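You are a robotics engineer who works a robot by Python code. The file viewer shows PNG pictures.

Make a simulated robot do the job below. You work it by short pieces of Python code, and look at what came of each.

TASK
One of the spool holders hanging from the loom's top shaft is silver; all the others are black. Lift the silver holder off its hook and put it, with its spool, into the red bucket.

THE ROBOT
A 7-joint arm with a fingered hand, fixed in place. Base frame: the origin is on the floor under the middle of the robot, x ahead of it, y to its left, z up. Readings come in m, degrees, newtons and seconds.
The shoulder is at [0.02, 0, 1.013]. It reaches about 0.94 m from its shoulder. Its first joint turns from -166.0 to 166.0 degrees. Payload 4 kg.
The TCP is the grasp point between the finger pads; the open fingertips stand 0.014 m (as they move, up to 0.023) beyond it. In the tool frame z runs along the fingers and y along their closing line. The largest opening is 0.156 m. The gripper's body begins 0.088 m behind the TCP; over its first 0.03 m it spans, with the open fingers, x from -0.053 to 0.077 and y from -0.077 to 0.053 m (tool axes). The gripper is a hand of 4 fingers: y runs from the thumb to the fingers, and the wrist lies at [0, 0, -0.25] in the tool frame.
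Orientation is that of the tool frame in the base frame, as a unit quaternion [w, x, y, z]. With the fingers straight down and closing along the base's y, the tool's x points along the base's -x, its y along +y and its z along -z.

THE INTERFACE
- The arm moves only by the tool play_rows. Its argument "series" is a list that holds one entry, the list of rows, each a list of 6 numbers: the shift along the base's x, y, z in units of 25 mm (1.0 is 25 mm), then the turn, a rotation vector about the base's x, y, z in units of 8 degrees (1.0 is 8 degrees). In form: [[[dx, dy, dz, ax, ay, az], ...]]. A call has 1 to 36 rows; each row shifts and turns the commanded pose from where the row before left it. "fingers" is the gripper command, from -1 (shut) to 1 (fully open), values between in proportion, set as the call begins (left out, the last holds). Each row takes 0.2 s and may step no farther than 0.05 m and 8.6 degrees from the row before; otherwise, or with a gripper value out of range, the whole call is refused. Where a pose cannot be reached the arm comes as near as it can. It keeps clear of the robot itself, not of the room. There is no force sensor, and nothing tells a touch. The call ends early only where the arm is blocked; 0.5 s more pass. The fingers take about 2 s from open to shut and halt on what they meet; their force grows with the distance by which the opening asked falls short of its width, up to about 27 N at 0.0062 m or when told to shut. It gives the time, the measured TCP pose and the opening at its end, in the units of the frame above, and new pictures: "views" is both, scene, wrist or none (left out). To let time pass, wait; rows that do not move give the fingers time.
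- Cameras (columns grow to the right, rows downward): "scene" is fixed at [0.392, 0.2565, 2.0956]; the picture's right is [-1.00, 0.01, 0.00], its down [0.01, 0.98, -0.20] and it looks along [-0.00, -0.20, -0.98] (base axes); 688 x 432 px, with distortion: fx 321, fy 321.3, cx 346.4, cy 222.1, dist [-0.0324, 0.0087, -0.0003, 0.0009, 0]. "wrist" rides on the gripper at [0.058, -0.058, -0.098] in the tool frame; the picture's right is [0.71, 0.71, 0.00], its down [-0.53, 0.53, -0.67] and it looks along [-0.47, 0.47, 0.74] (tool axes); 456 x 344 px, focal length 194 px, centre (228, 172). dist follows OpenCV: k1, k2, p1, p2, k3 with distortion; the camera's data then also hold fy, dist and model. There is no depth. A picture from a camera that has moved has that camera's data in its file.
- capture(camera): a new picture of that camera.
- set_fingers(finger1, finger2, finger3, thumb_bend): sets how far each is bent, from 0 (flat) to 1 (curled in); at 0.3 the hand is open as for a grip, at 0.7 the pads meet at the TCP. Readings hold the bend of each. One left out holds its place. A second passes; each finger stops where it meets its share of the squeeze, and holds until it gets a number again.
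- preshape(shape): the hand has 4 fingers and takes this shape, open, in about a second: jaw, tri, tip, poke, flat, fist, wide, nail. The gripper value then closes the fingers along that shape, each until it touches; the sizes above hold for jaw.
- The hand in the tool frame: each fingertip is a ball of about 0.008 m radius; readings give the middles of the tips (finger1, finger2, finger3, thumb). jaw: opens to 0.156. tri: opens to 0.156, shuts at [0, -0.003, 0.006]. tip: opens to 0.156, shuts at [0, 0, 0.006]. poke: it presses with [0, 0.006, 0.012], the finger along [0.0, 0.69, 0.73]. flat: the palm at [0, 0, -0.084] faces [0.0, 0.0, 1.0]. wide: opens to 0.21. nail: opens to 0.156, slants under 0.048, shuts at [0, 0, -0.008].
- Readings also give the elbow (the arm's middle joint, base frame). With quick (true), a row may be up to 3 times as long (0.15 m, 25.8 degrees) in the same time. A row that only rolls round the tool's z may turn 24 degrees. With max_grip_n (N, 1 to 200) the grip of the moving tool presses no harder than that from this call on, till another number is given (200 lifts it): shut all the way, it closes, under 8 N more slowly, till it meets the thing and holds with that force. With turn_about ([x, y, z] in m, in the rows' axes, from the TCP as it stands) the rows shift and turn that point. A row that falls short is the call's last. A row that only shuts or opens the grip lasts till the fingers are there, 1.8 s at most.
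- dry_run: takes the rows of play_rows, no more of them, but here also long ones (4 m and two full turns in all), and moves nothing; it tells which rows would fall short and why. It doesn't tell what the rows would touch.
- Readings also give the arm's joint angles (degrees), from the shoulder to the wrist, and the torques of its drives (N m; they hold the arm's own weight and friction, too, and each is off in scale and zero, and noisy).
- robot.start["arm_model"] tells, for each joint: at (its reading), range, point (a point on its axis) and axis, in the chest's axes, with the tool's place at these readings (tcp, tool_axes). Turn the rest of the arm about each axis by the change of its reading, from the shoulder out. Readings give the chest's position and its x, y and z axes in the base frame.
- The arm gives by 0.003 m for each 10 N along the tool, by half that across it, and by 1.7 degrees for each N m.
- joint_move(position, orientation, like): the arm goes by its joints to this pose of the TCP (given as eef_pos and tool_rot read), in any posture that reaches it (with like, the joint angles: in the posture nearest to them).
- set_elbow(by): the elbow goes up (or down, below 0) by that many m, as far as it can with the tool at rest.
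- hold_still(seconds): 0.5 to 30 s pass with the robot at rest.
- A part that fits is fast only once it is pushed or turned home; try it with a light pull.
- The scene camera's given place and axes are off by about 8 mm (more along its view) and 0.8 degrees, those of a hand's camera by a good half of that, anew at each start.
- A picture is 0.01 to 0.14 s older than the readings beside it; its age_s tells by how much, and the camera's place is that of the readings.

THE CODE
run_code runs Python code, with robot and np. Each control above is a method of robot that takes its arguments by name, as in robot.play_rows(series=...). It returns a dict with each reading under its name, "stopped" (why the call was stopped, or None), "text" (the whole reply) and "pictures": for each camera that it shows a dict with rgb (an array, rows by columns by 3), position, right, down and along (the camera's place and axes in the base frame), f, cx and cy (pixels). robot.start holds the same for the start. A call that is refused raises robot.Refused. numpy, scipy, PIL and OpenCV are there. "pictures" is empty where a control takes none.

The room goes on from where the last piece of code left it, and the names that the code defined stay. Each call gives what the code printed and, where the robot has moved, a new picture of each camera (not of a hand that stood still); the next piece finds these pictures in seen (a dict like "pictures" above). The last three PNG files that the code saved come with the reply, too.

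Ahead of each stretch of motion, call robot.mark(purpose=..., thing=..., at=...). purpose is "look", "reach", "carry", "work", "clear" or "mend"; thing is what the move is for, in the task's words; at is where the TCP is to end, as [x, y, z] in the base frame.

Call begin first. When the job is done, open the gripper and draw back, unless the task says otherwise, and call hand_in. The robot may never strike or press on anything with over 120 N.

Request:
begin()

```text
The code runs in /workdir/runs/start0.
time: 0.0
eef_pos: [0.5183, 0.1177, 1.0943]
tool_rot: [0.0, 0.0, 1.0, 0.0]
grip_width: 0.1559
shape: jaw
bend: [0.3, 0.3, 0.3, 0.3]
fingertips: [[0.0853, -0.0004, 0.0062], [-0.0004, 0.0863, 0.0054], [-0.0858, 0.0, 0.0066], [0.0, -0.0859, 0.0062]]
joint angles: [30.3, 36.8, 74.4, 69.6, 144.4, -97.4, 125.2]
joint torques: [-1.13, -17.84, 4.63, -7.28, -0.04, 0.03, -0.04]
elbow: [0.2151, -0.0695, 1.2671]
chest position: [-0.0003, -0.0003, 1.0129]
chest axes: [[1.0, 0.0, 0.0], [0.0, 1.0, 0.0], [0.0, 0.0, 1.0]]
at 0 s; pictures: scene, wrist
```

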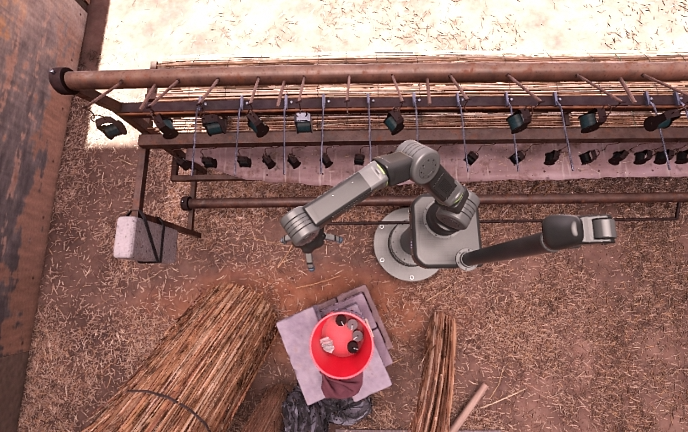

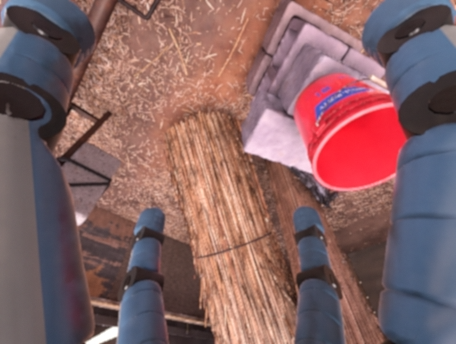

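```python
from PIL import Image
import cv2
print(robot.start.keys())
print(robot.start['arm_model'])
for k,p in robot.start['pictures'].items():
    print(k,{a:b for a,b in p.items() if a!='rgb'})
S0=robot.start['pictures']['scene']
def crop(p,x0,y0,x1,y1,s,name):
    im=Image.fromarray(p['rgb'].astype(np.uint8)).crop((x0,y0,x1,y1)).resize(((x1-x0)*s,(y1-y0)*s),Image.BICUBIC)
    im.save(name)
crop(S0,240,50,380,190,7,'a.png')
crop(S0,40,40,380,220,4,'b.png')
crop(S0,270,270,410,420,6,'c.png')
```

```text
dict_keys(['stopped', 'text', 'time', 'eef_pos', 'tool_rot', 'grip_width', 'shape', 'bend', 'fingertips', 'joint angles', 'joint torques', 'elbow', 'chest position', 'chest axes', 'pictures', 'arm_model'])
{'at': [30.32, 36.81, 74.42, 69.59, 144.41, -97.38, 125.22], 'range': [[-164.0, 164.0], [-84.0, 118.0], [-147.0, 147.0], [2.0, 147.0], [-164.0, 164.0], [-115.0, 55.0], [-172.0, 172.0]], 'point': [[0.02, 0.0, -0.1647], [0.02, 0.0, 0.0], [0.0705, -0.0296, 0.0782], [0.2135, -0.0716, 0.2548], [0.3173, -0.0248, 0.2998], [0.518, 0.1169, 0.3316], [0.518, 0.1169, 0.2616]], 'axis': [[0.0, 0.0, -1.0], [0.5048, 0.8632, 0.0], [0.5172, -0.3025, 0.8006], [-0.5301, 0.6212, 0.5771], [0.8101, 0.572, 0.1284], [0.5768, -0.8169, 0.0001], [0.0, -0.0001, -1.0]], 'slides': [False, False, False, False, False, False, False], 'tcp': [0.518, 0.1168, 0.0812], 'tool_axes': [[-1.0, -0.0001, 0.0], [-0.0001, 1.0, -0.0001], [0.0, -0.0001, -1.0]]}
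scene {'position': array([0.392 , 0.2565, 2.0956]), 'right': array([-1.    ,  0.0098,  0.    ]), 'down': array([ 0.0096,  0.9802, -0.1976]), 'along': array([-0.0019, -0.1976, -0.9803]), 'f': 321.0, 'cx': 346.4, 'cy': 222.1, 'fy': 321.3, 'dist': array([-0.0324,  0.0087, -0.0003,  0.0009,  0.    ]), 'model': 'radial', 'age_s': 0.105}
wrist {'position': array([0.4604, 0.0583, 1.192 ]), 'right': array([-7.070e-01,  7.072e-01, -2.000e-04]), 'down': array([0.5259, 0.526 , 0.6685]), 'along': array([ 0.4728,  0.4725, -0.7438]), 'f': 193.6, 'cx': 228.0, 'cy': 172.0, 'age_s': 0.118}
at 0 s; pictures: a.png, b.png, c.png
```

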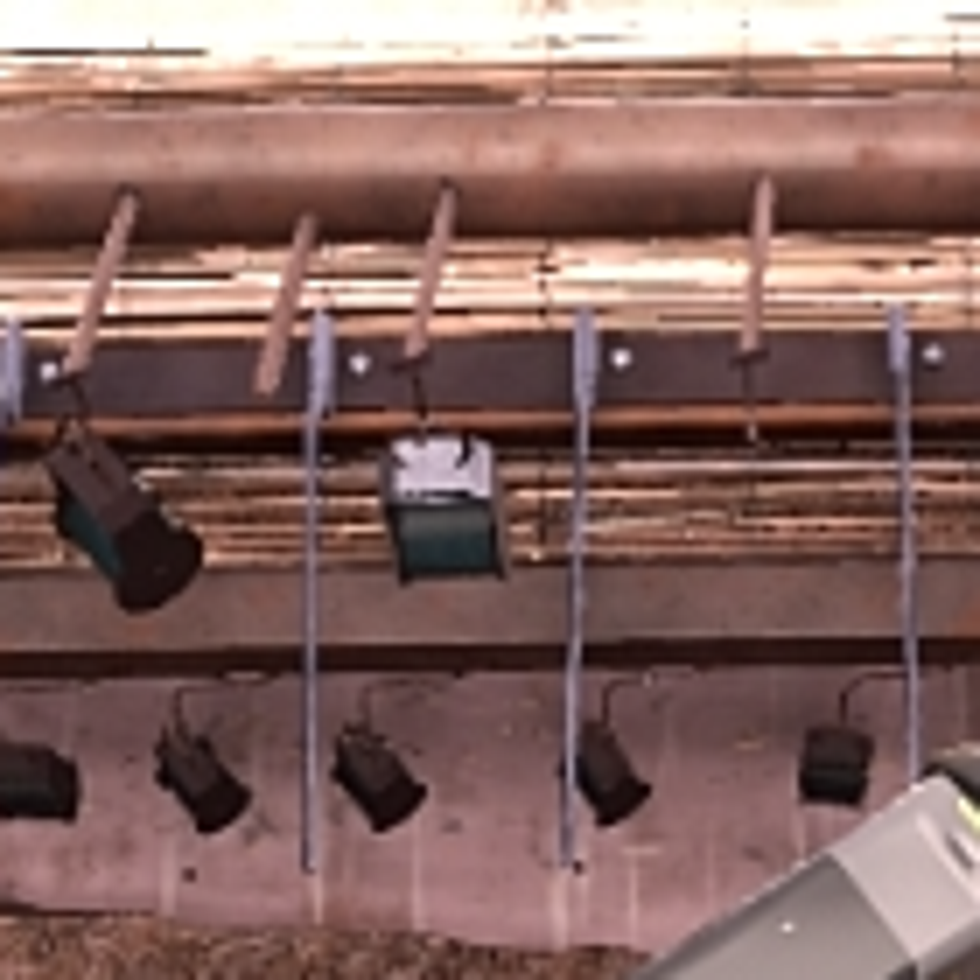

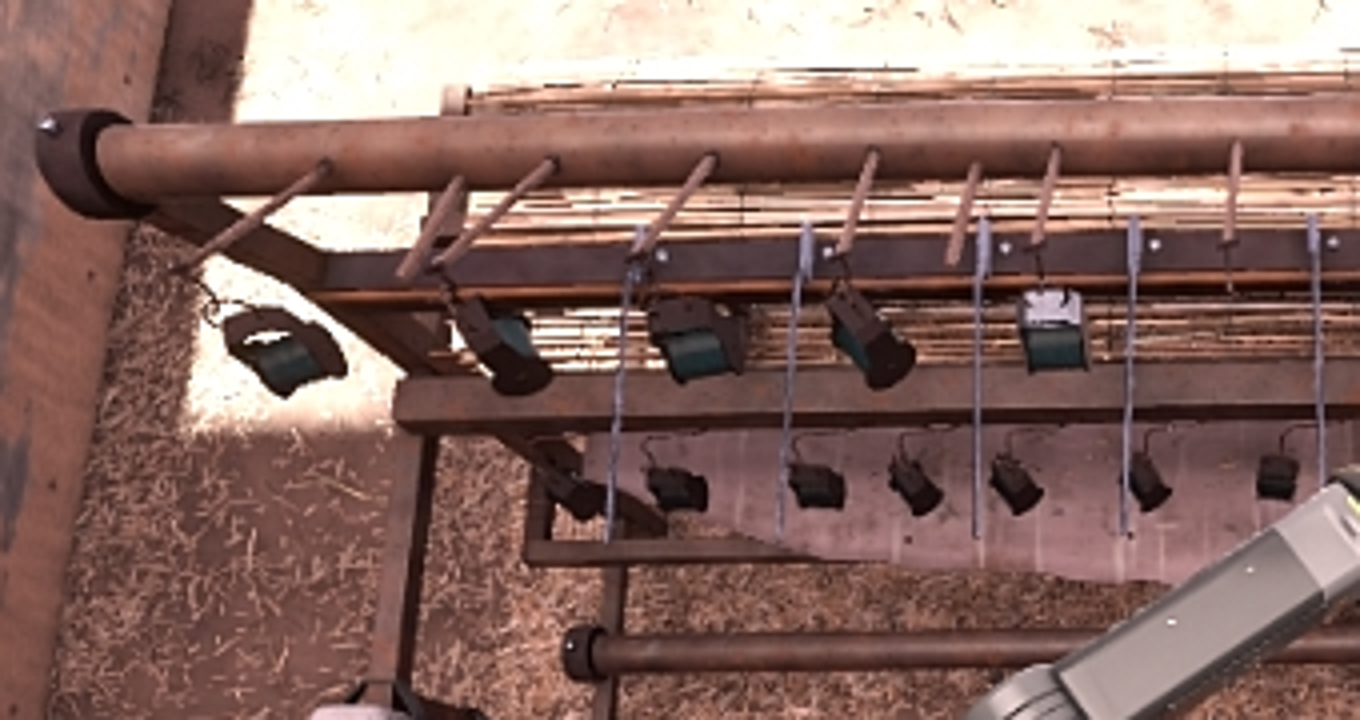

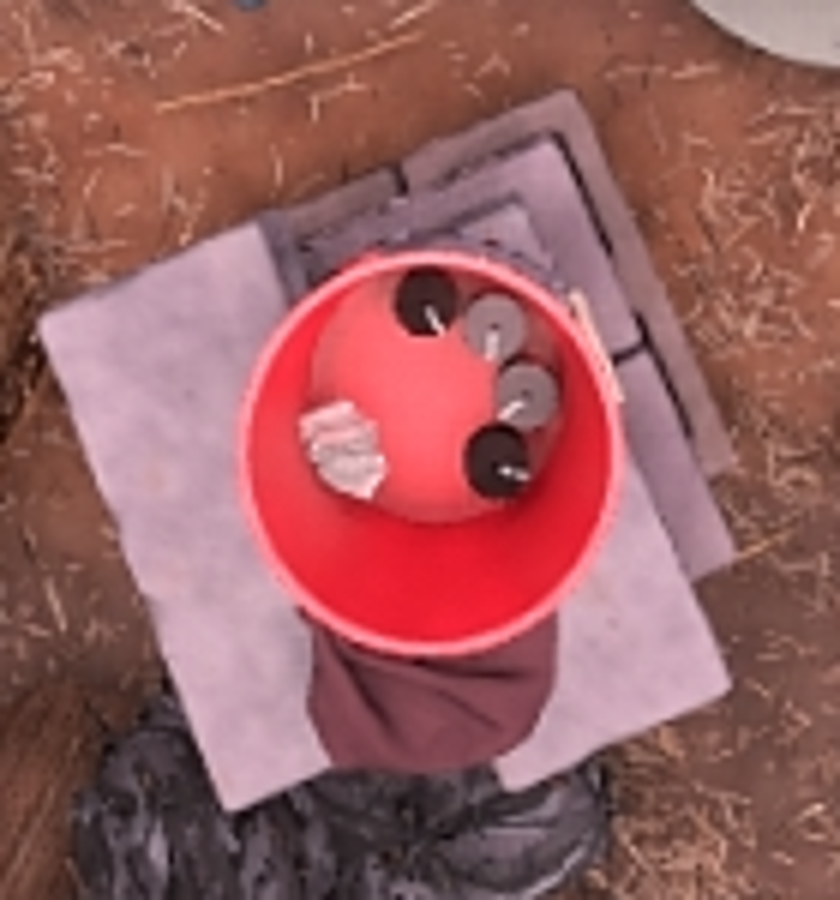

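```python
from scipy.spatial.transform import Rotation as Rot
from scipy.optimize import least_squares
np.set_printoptions(precision=4,suppress=True)
W0=robot.start['pictures']['wrist']
def K(p): return np.array([[p['f'],0,p['cx']],[0,p.get('fy',p['f']),p['cy']],[0,0,1.]])
def Rc(p): return np.array([p['right'],p['down'],p['along']],float)
def ray(p,u,v):
    d=np.array(p.get('dist',np.zeros(5)),float)
    xy=cv2.undistortPoints(np.array([[[u,v]]],float),K(p),d)[0,0]
    r=Rc(p).T@np.array([xy[0],xy[1],1]); return r/np.linalg.norm(r)
def proj(p,P):
    P=np.atleast_2d(P).astype(float)
    c=(P-p['position'])@Rc(p).T
    d=np.array(p.get('dist',np.zeros(5)),float)
    return cv2.projectPoints(c,np.zeros(3),np.zeros(3),K(p),d)[0][:,0]
def atz(p,u,v,z):
    r=ray(p,u,v); return p['position']+r*(z-p['position'][2])/r[2]
def tri(obs):
    A=np.zeros((3,3));b=np.zeros(3)
    for p,u,v in obs:
        r=ray(p,u,v);M=np.eye(3)-np.outer(r,r);A+=M;b+=M@p['position']
    X=np.linalg.solve(A,b)
    return X,[np.round(proj(p,X)[0]-[u,v],1) for p,u,v in obs]
for z in (1.0,1.1,1.2,1.3): print(z,atz(S0,303,122,z),atz(S0,321,173,z))
# bucket rim
rimS=[(270+x/6,270+y/6) for x,y in [(240,452),(622,452),(432,252),(432,655),(297,310),(567,595),(297,595),(567,310)]]
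rimW=[(311,160),(315,178),(335,189),(365,187),(395,177),(330,130),(360,112),(390,104)]
def res(q):
    o=[]
    for p,pts in((S0,rimS),(W0,rimW)):
        for u,v in pts:
            X=atz(p,u,v,q[2]);o.append(np.hypot(*(X[:2]-q[:2]))-q[3])
    return o
r=least_squares(res,[0.4,0.5,0.6,0.14]);print(r.x,r.fun)
crop(W0,228,0,456,230,5,'a.png')
crop(S0,280,85,360,140,14,'b.png')
crop(S0,370,50,688,200,4,'c.png')
```

```text
1.0 [ 0.5481 -0.3463  1.    ] [ 0.4795 -0.1452  1.    ]
1.1 [ 0.5339 -0.2913  1.1   ] [ 0.4715 -0.1085  1.1   ]
1.2 [ 0.5196 -0.2363  1.2   ] [ 0.4635 -0.0718  1.2   ]
1.3 [ 0.5054 -0.1813  1.3   ] [ 0.4555 -0.0352  1.3   ]
[0.4167 0.4691 0.8385 0.121 ] [-0.0077  0.003  -0.002  -0.0008 -0.0062  0.0023 -0.0061  0.0023  0.0091
  0.0075  0.0034 -0.0028  0.0025  0.005  -0.0027 -0.0069]
at 0 s; pictures: a.png, b.png, c.png
```

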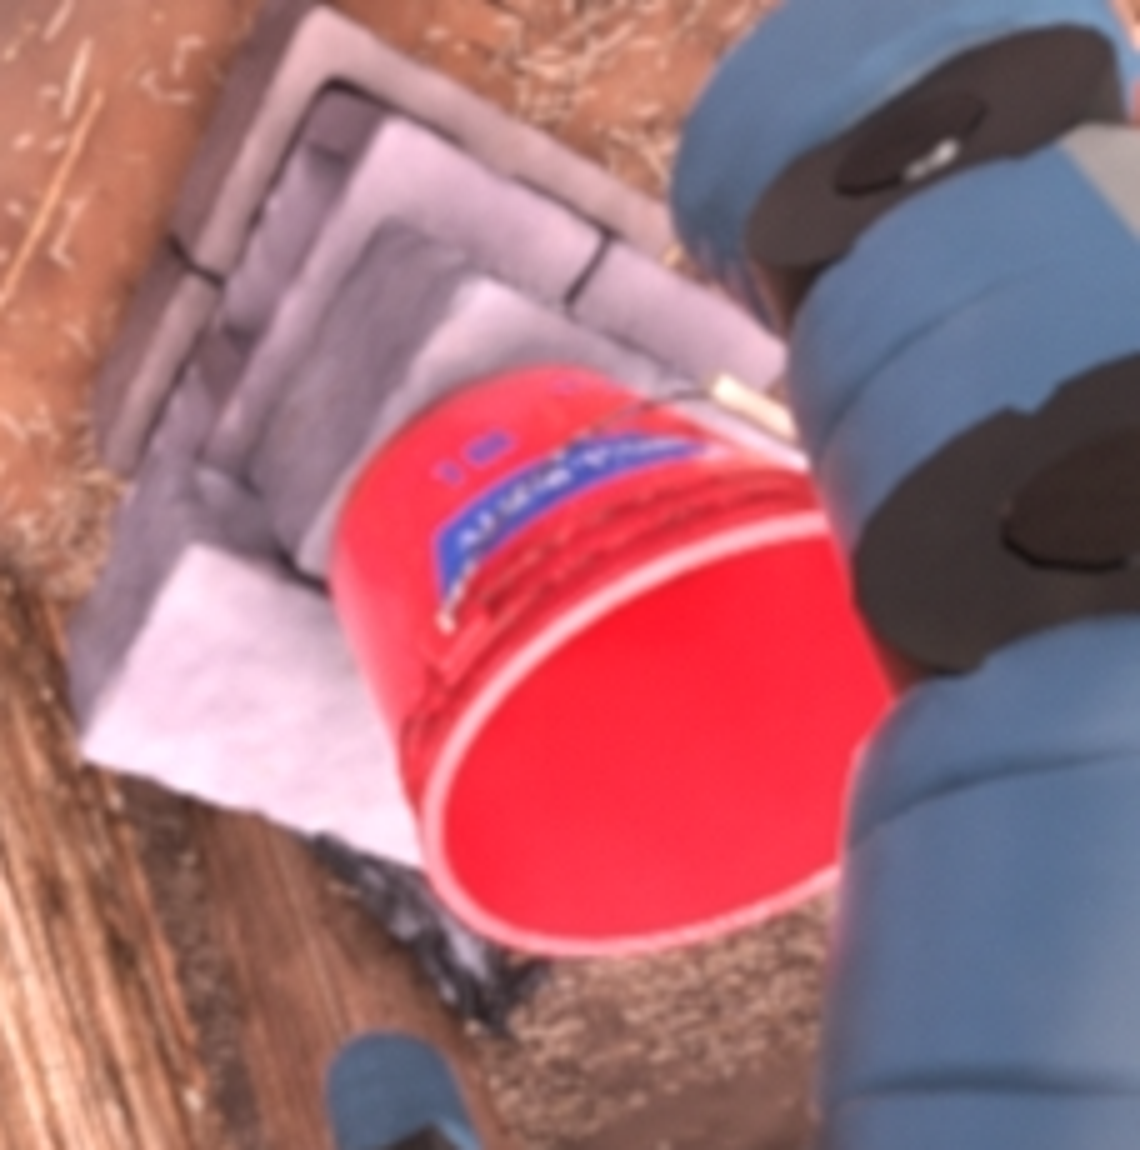

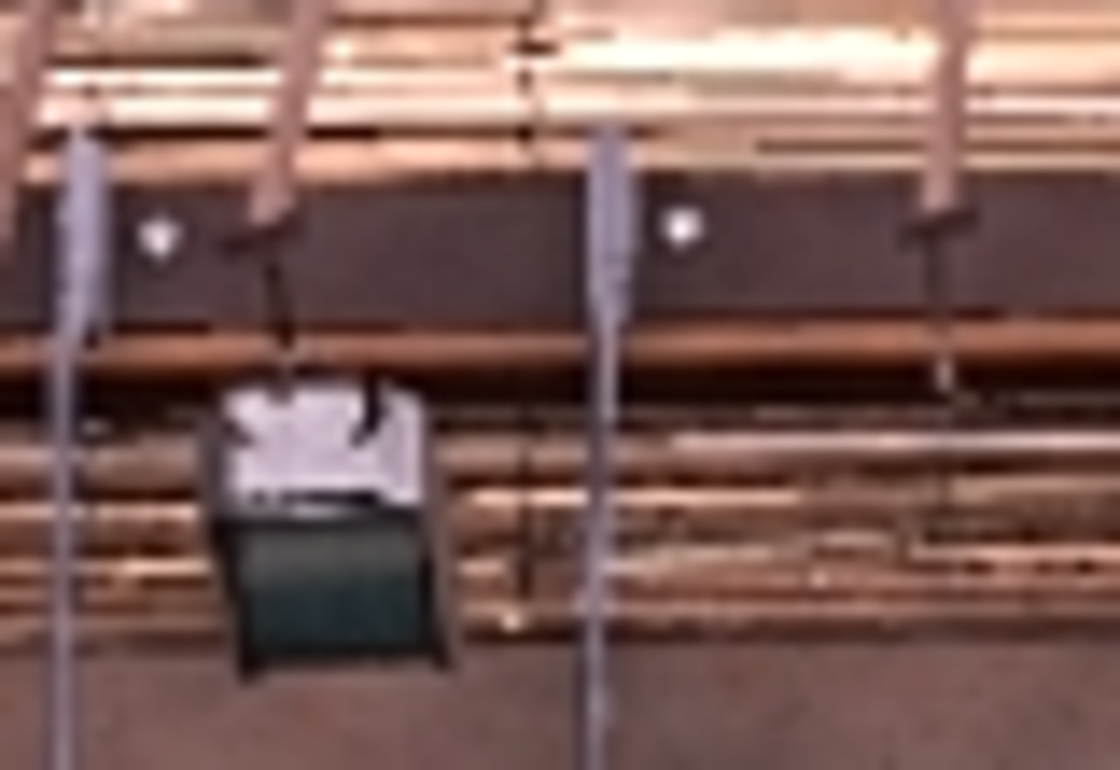

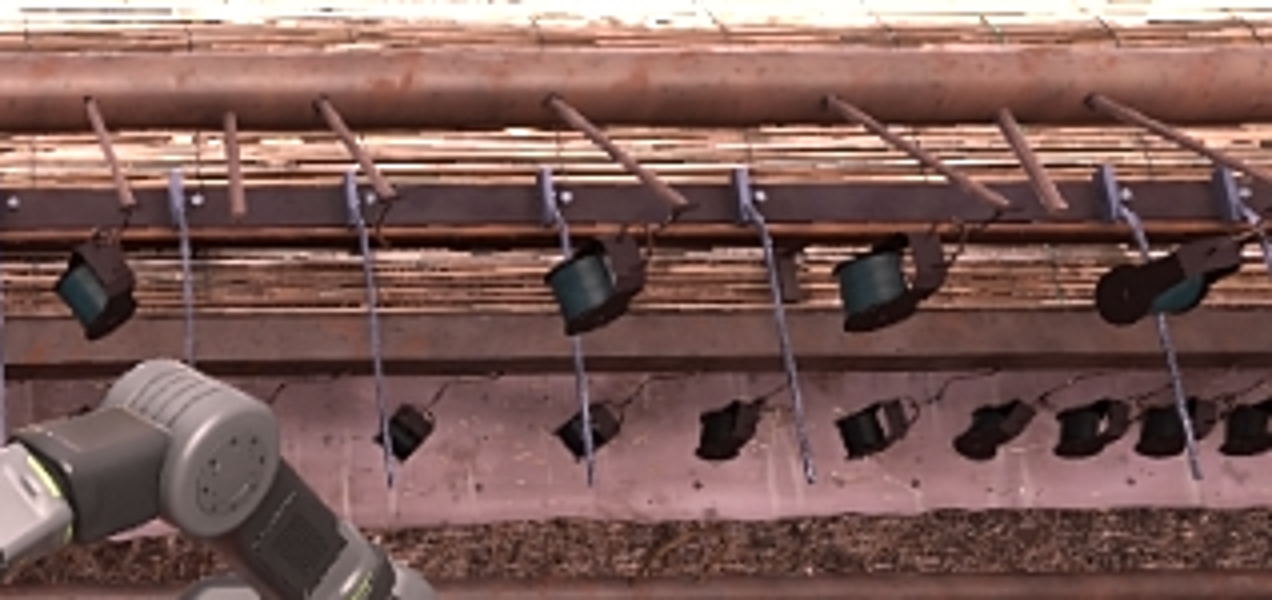

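```python
rimW=[(228+x/5,y/5) for x,y in [(432,830),(470,710),(560,628),(680,560),(810,523),(470,915),(600,948),(730,920),(830,880)]]
r=least_squares(res,[0.4,0.5,0.6,0.14]);print(r.x,r.fun)
AM=robot.start['arm_model']; CH=np.array(robot.start['chest position'])
def fk(q,full=False):
    T=np.eye(4);pts=[]
    for i in range(7):
        a=np.array(AM['axis'][i]);p=np.array(AM['point'][i])
        pts.append(T[:3,:3]@p+T[:3,3]+CH)
        R=Rot.from_rotvec(a/np.linalg.norm(a)*np.radians(q[i]-AM['at'][i])).as_matrix()
        M=np.eye(4);M[:3,:3]=R;M[:3,3]=p-R@p;T=T@M
    P=T[:3,:3]@np.array(AM['tcp'])+T[:3,3]+CH
    R=T[:3,:3]@np.array(AM['tool_axes']).T
    return (P,R,np.array(pts)) if full else (P,R)
def q2R(q): return Rot.from_quat([q[1],q[2],q[3],q[0]])
def rows_to(p0,R0,p1,R1,step=0.03,ang=6.5,n=None):
    d=np.array(p1)-np.array(p0); rv=(R1*R0.inv()).as_rotvec(degrees=True)
    if n is None: n=int(max(1,np.ceil(np.linalg.norm(d)/step),np.ceil(np.linalg.norm(rv)/ang)))
    return [list(d/n/0.025)+list(rv/n/8)]*n
P0=np.array(robot.start['eef_pos']);R0=q2R(robot.start['tool_rot'])
def level(roll,pitch=0,yaw=0):
    return Rot.from_euler('z',yaw,degrees=True)*Rot.from_euler('x',-90+pitch,degrees=True)*Rot.from_quat([0,1,0,0])*Rot.from_euler('z',roll,degrees=True)
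for roll in (0,45,90,-45,-90):
    R1=level(roll)
    rows=rows_to(P0,R0,[0.52,0.0,1.2],R1)
    d=robot.dry_run(series=[rows])
    print(roll,R1.as_matrix().round(2).T.tolist(),'cam',R1.apply([0.058,-0.058,-0.098]),len(rows),d['text'])
```

```text
[0.4155 0.47   0.8383 0.1191] [-0.0046  0.0037  0.0008  0.0002 -0.0027  0.0028 -0.0039  0.0039  0.0039
  0.0046 -0.0012 -0.0046 -0.0063  0.0063  0.0027 -0.0037 -0.002 ]
0 [[-1.0, 0.0, -0.0], [0.0, 0.0, -1.0], [0.0, -1.0, -0.0]] cam [-0.058  0.098  0.058] 14 every row is in reach
fingertips at the last pose, as now bent (base frame): [[0.433, -0.007, 1.2], [0.519, -0.007, 1.114], [0.605, -0.007, 1.199], [0.519, -0.007, 1.286]]
45 [[-0.71, 0.0, -0.71], [0.71, 0.0, -0.71], [0.0, -1.0, -0.0]] cam [-0.082  0.098  0.   ] 16 every row is in reach
fingertips at the last pose, as now bent (base frame): [[0.459, -0.008, 1.139], [0.58, -0.008, 1.139], [0.58, -0.008, 1.261], [0.459, -0.007, 1.261]]
90 [[-0.0, 0.0, -1.0], [1.0, 0.0, -0.0], [0.0, -1.0, -0.0]] cam [-0.058  0.098 -0.058] 19 every row is in reach
fingertips at the last pose, as now bent (base frame): [[0.52, -0.007, 1.115], [0.606, -0.007, 1.201], [0.52, -0.007, 1.287], [0.434, -0.007, 1.201]]
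-45 [[-0.71, -0.0, 0.71], [-0.71, 0.0, -0.71], [0.0, -1.0, -0.0]] cam [0.    0.098 0.082] 16 every row is in reach
fingertips at the last pose, as now bent (base frame): [[0.459, -0.008, 1.261], [0.459, -0.008, 1.139], [0.58, -0.008, 1.139], [0.58, -0.007, 1.261]]
-90 [[-0.0, -0.0, 1.0], [-1.0, 0.0, -0.0], [0.0, -1.0, -0.0]] cam [0.058 0.098 0.058] 19 would fall short: row 5, 6, 7, 8, 9, 10, 11, 12, 13, 14, 15, 16, 17, 18, 19 (row 5: joint 5, 6 at its end (1 is at the shoulder); short by 0.009 m and 6.0 degrees; another posture of the arm reaches the last pose)
fingertips at the last pose, as now bent (base frame): [[0.52, -0.007, 1.287], [0.434, -0.007, 1.201], [0.52, -0.007, 1.115], [0.606, -0.007, 1.201]]
at 0 s; pictures: scene, wrist
```

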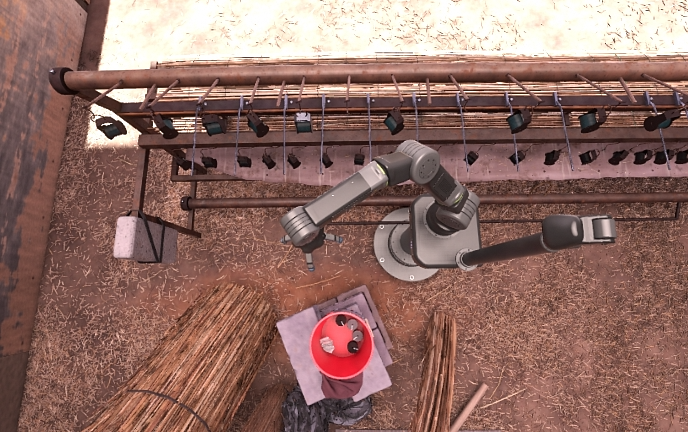

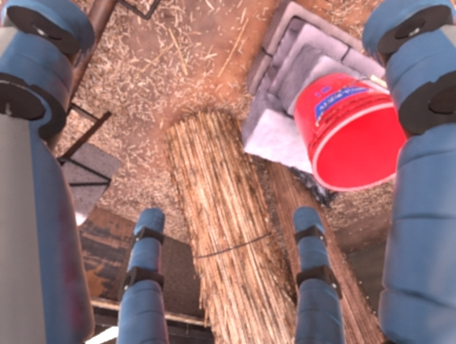

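```python
from scipy.spatial.transform import Slerp
def ease(n):
    w=np.ones(n)
    if n>=4: w[0]=w[-1]=0.5
    if n>=8: w[0]=w[-1]=0.35; w[1]=w[-2]=0.75
    return np.concatenate([[0],np.cumsum(w)/w.sum()])
def poses2rows(Ps,Rs):
    rows=[]
    for i in range(1,len(Ps)):
        rows.append([float(x) for x in list((np.array(Ps[i])-Ps[i-1])/0.025)+list((Rs[i]*Rs[i-1].inv()).as_rotvec(degrees=True)/8)])
    return rows
def line(p0,R0,p1,R1,n):
    s=np.clip(ease(n),0,1);sl=Slerp([0,1],Rot.concatenate([R0,R1]))
    return poses2rows([np.array(p0)+(np.array(p1)-p0)*t for t in s],[sl(t) for t in s])
def show(r):
    for k in ('stopped','time','eef_pos','tool_rot','grip_width','bend','joint angles','joint torques','elbow'): print(k,r[k])
CP=np.array([0.52,0.0,1.15]);CR=level(45)
rows=line(P0,R0,CP,CR,15)
print(np.abs(np.linalg.norm(np.array(rows)[:,3:],axis=1)).max()*8)
print(robot.dry_run(series=[rows])['text'])
robot.mark(purpose='reach',thing='silver spool holder',at=CP.tolist())
r1=robot.play_rows(series=[rows],views='both');show(r1)
W1=r1['pictures']['wrist'];S1=r1['pictures']['scene']
crop(W1,0,0,456,344,3,'a.png')
```

```text
7.4561407665264925
every row is in reach
fingertips at the last pose, as now bent (base frame): [[0.458, -0.007, 1.089], [0.58, -0.007, 1.089], [0.58, -0.007, 1.211], [0.459, -0.007, 1.211]]
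stopped None
time 3.5
eef_pos [0.5187, -0.0003, 1.1501]
tool_rot [0.269, 0.269, 0.655, -0.653]
grip_width 0.1559
bend [0.3, 0.3, 0.3, 0.3]
joint angles [-24.0, 33.3, 3.7, 80.7, 100.1, -115.4, 161.6]
joint torques [-1.76, -21.6, -0.58, -8.09, -0.83, -0.58, -0.07]
elbow [0.2107, 0.088, 1.2643]
at 4 s; pictures: scene, wrist, a.png
```

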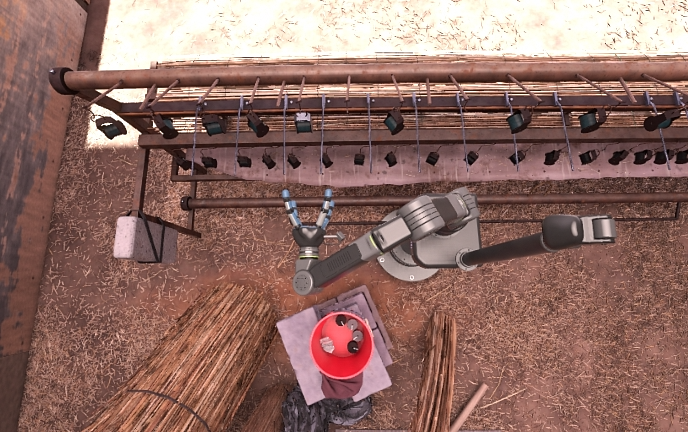

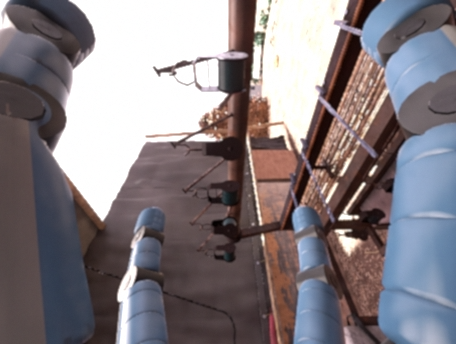

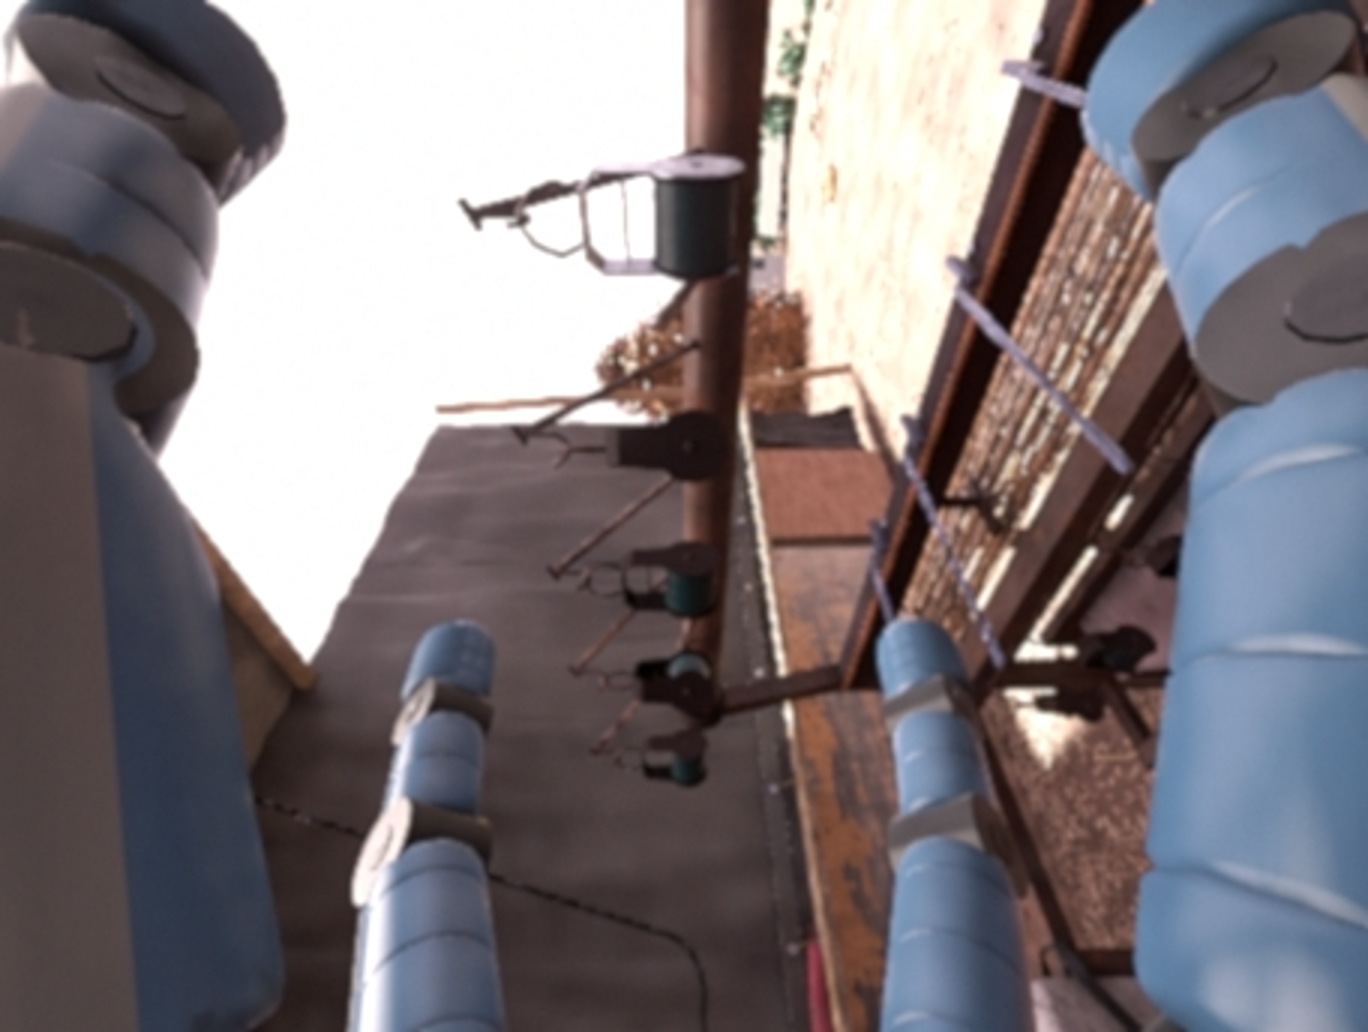

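```python
def cropup(p,x0,y0,x1,y1,s,name,gamma=1.0,grid=10):
    # wrist picture turned so that world-up is up, with pixel ticks
    from PIL import ImageDraw
    a=(255*(p['rgb']/255.)**gamma).astype(np.uint8)
    im=Image.fromarray(a).crop((x0,y0,x1,y1)).resize(((x1-x0)*s,(y1-y0)*s),Image.LANCZOS)
    d=ImageDraw.Draw(im)
    for x in range((x0//grid+1)*grid,x1,grid):
        X=(x-x0+0.5)*s;d.line([X,0,X,8],fill='red');d.text((X-8,10),str(x),fill='red')
    for y in range((y0//grid+1)*grid,y1,grid):
        Y=(y-y0+0.5)*s;d.line([0,Y,8,Y],fill='red');d.text((10,Y-5),str(y),fill='red')
    im.save(name);return im
cropup(W1,145,40,260,110,12,'a.png')
cropup(W1,160,125,260,275,8,'b.png',0.6)
cropup(S1,285,90,325,140,20,'c.png',0.7,5)
print({a:b for a,b in W1.items() if a!='rgb'})
```

```text
{'position': array([0.4369, 0.0977, 1.1509]), 'right': array([-0.0014,  0.0026, -1.    ]), 'down': array([0.7445, 0.6677, 0.0008]), 'along': array([ 0.6677, -0.7445, -0.003 ]), 'f': 193.6, 'cx': 228.0, 'cy': 172.0, 'age_s': 0.1}
at 4 s; pictures: a.png, b.png, c.png
```

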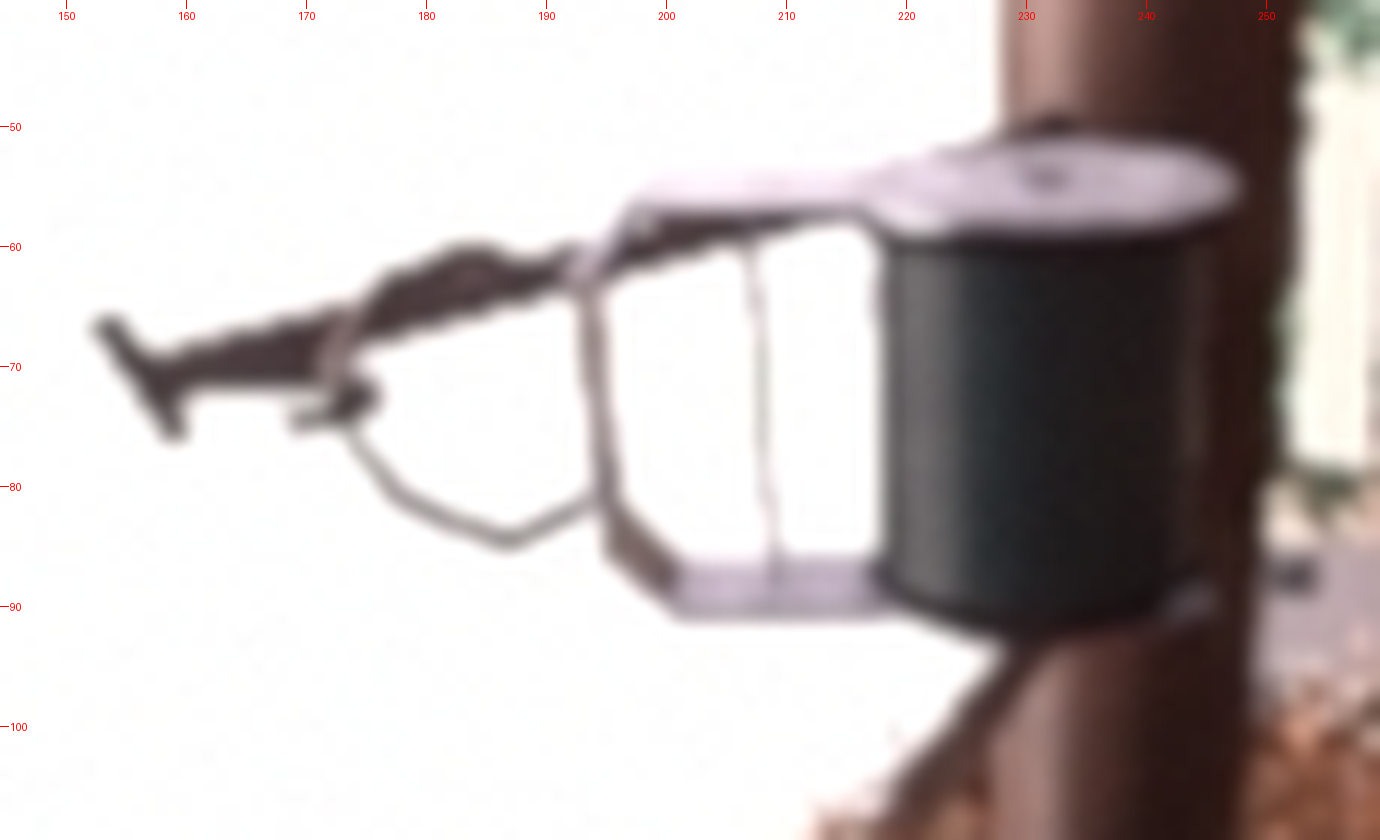

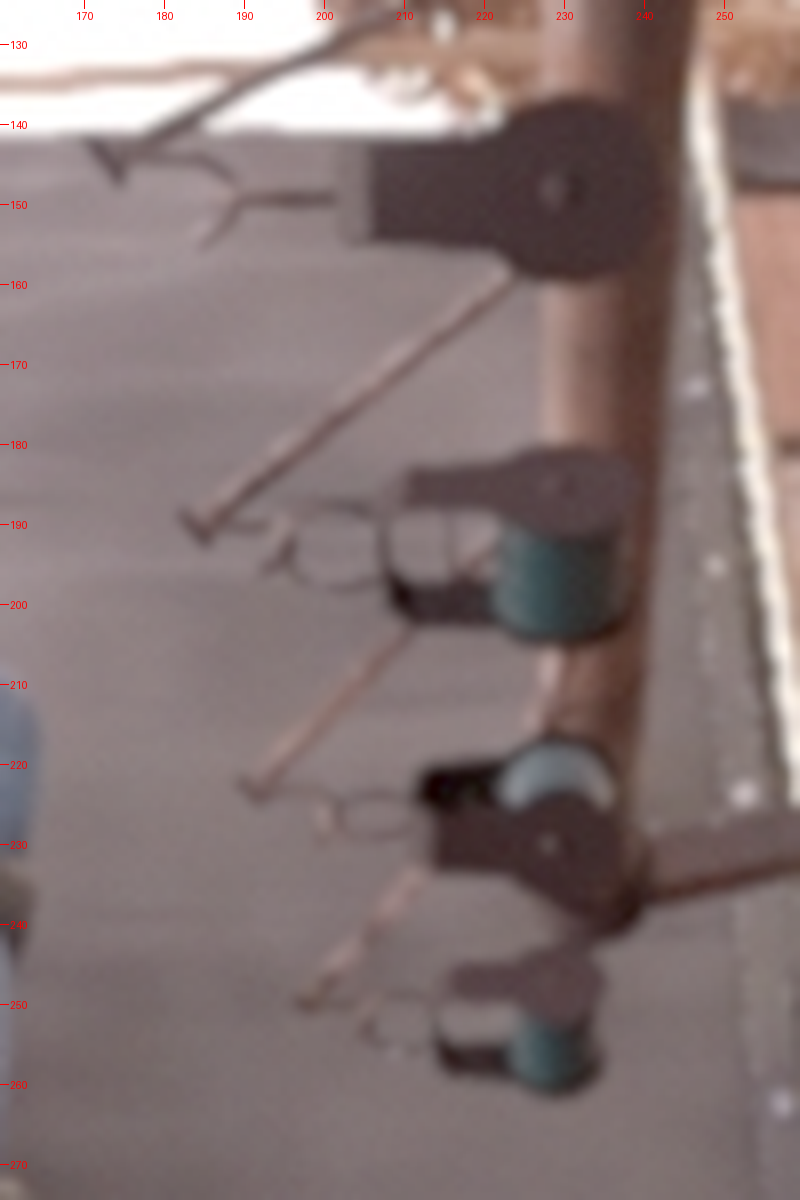

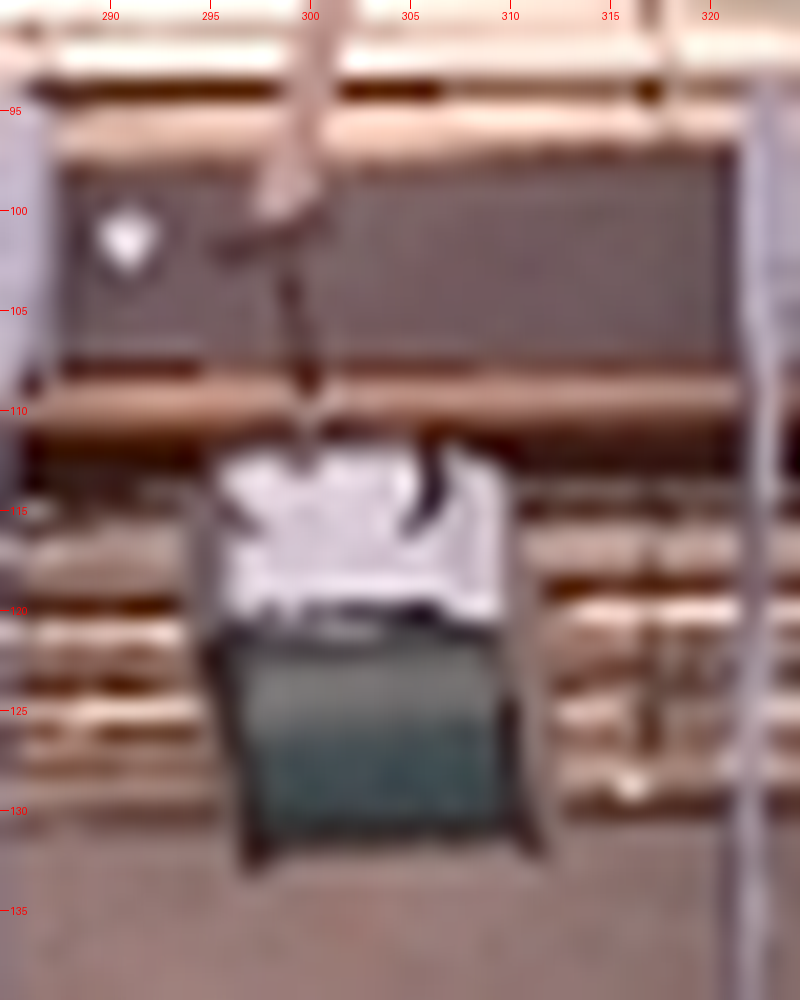

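```python
for n,s,w in [('rodtip',(298,101),(156,70.5)),('top',(302,116),(194,72)),('spool',(303.5,124.5),(231.5,73)),('hookbot',(299.8,110),(174.8,72.5)),('hooktip',(299.5,112.5),(169,74.5)),
              ('bailL',(297,116),(194,81)),('bailR',(305,115.8),(193,62)),
              ('blue1 tip',(284,174),(377,156)),('blue1 top',(285.5,96),(318,87)),('blue2 top',(322.5,95),(336,23)),('nb spool',(260,129.5),(230,148))]:
    print(n,*tri([(S1,*s),(W1,*w)]))
for u,v in [(231.5,54.5),(231.5,91),(247.5,55),(198,56),(200,88.5),(208,70),(184,60),(187,85)]:
    r=ray(W1,u,v);print((u,v),W1['position']+r*(-0.262-W1['position'][1])/r[1])
# check of the scene camera on the fingertips
R=q2R(r1['tool_rot'])
tips=np.array(r1['eef_pos'])+R.apply(np.array(r1['fingertips']))
print(tips,proj(S1,tips),proj(W1,tips))
cropup(S1,265,175,365,305,9,'a.png',0.8)
```

```text
rodtip [ 0.5265 -0.2621  1.2718] [array([-0.6,  0.1]), array([-0.1, -1.1])]
top [ 0.525  -0.2522  1.2061] [array([-0.9,  0.2]), array([-0.1, -1.9])]
spool [ 0.5282 -0.2577  1.1439] [array([-0.8,  0.2]), array([ 0. , -1.7])]
hookbot [ 0.5266 -0.2534  1.2383] [array([-0.8,  0.2]), array([-0.1, -1.6])]
hooktip [ 0.5263 -0.2413  1.2452] [array([-0.8,  0.2]), array([-0.2, -1.6])]
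bailL [ 0.5394 -0.2516  1.2076] [array([-0.7,  0.2]), array([-0.1, -1.5])]
bailR [ 0.5132 -0.2534  1.2063] [array([-0.1,  0. ]), array([ 0. , -0.1])]
blue1 tip [ 0.6402 -0.1803  0.886 ] [array([-1.2,  1. ]), array([-0.3, -3.4])]
blue1 top [ 0.6469 -0.546   0.8603] [array([-0.3,  0.1]), array([ 0.1, -0.4])]
blue2 top [ 0.4859 -0.5474  0.8628] [array([0.2, 0. ]), array([-0.1,  0.4])]
nb spool [ 0.6682 -0.24    1.1456] [array([-0.8,  0.5]), array([-0.1, -1.4])]
(231.5, 54.5) [ 0.5044 -0.262   1.1442]
(231.5, 91) [ 0.562  -0.262   1.1434]
(247.5, 55) [ 0.5051 -0.262   1.1182]
(198, 56) [ 0.5066 -0.262   1.1985]
(200, 88.5) [ 0.5577 -0.262   1.2001]
(208, 70) [ 0.5273 -0.262   1.1837]
(184, 60) [ 0.5124 -0.262   1.2221]
(187, 85) [ 0.5517 -0.262   1.2226]
[[ 0.4578 -0.0064  1.0904]
 [ 0.5797 -0.0055  1.089 ]
 [ 0.5797 -0.007   1.2105]
 [ 0.4583 -0.0067  1.2111]] [[325.2455 204.0048]
 [287.6617 204.7624]
 [280.1178 193.6457]
 [322.367  193.2319]] [[355.2637  57.948 ]
 [296.9566 213.9913]
 [160.8671 212.7584]
 [100.3987  58.6456]]
at 4 s; pictures: a.png
```

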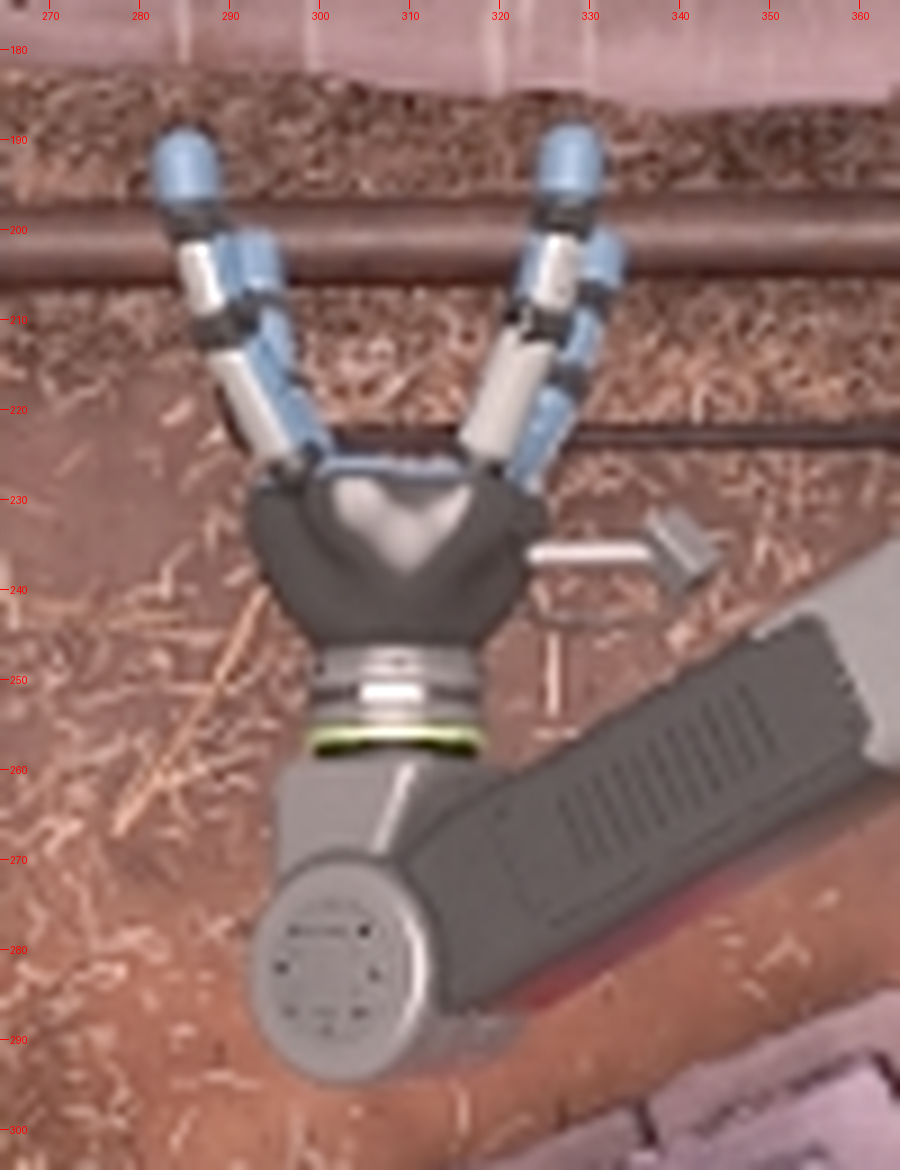

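```python
NP=np.array([0.535,-0.15,1.16])
rows=line(CP,CR,NP,CR,6)
print(robot.dry_run(series=[rows+line(NP,CR,NP+[0,-0.11,0],CR,5)+line(NP,CR,NP+[0,0,0.025],CR,2)])['text'])
robot.mark(purpose='reach',thing='silver spool holder',at=NP.tolist())
r2=robot.play_rows(series=[rows],views='both');show(r2);CP=NP
W2=r2['pictures']['wrist'];S2=r2['pictures']['scene']
cropup(W2,90,50,280,160,7,'a.png')
cropup(S2,265,85,365,215,9,'b.png',0.8)
cropup(W2,0,0,456,344,3,'c.png',0.8,50)
```

```text
every row is in reach
fingertips at the last pose, as now bent (base frame): [[0.473, -0.267, 1.124], [0.595, -0.267, 1.124], [0.595, -0.267, 1.246], [0.474, -0.267, 1.246]]
stopped None
time 5.3
eef_pos [0.5351, -0.151, 1.1597]
tool_rot [0.269, 0.269, 0.655, -0.653]
grip_width 0.1559
bend [0.3, 0.3, 0.3, 0.3]
joint angles [-21.9, 27.5, -14.4, 89.2, 100.0, -95.2, 160.7]
joint torques [-0.36, -20.66, -1.68, -8.23, -0.93, -0.41, -0.06]
elbow [0.193, 0.0611, 1.2878]
at 5 s; pictures: scene, wrist, a.png, b.png, c.png
```

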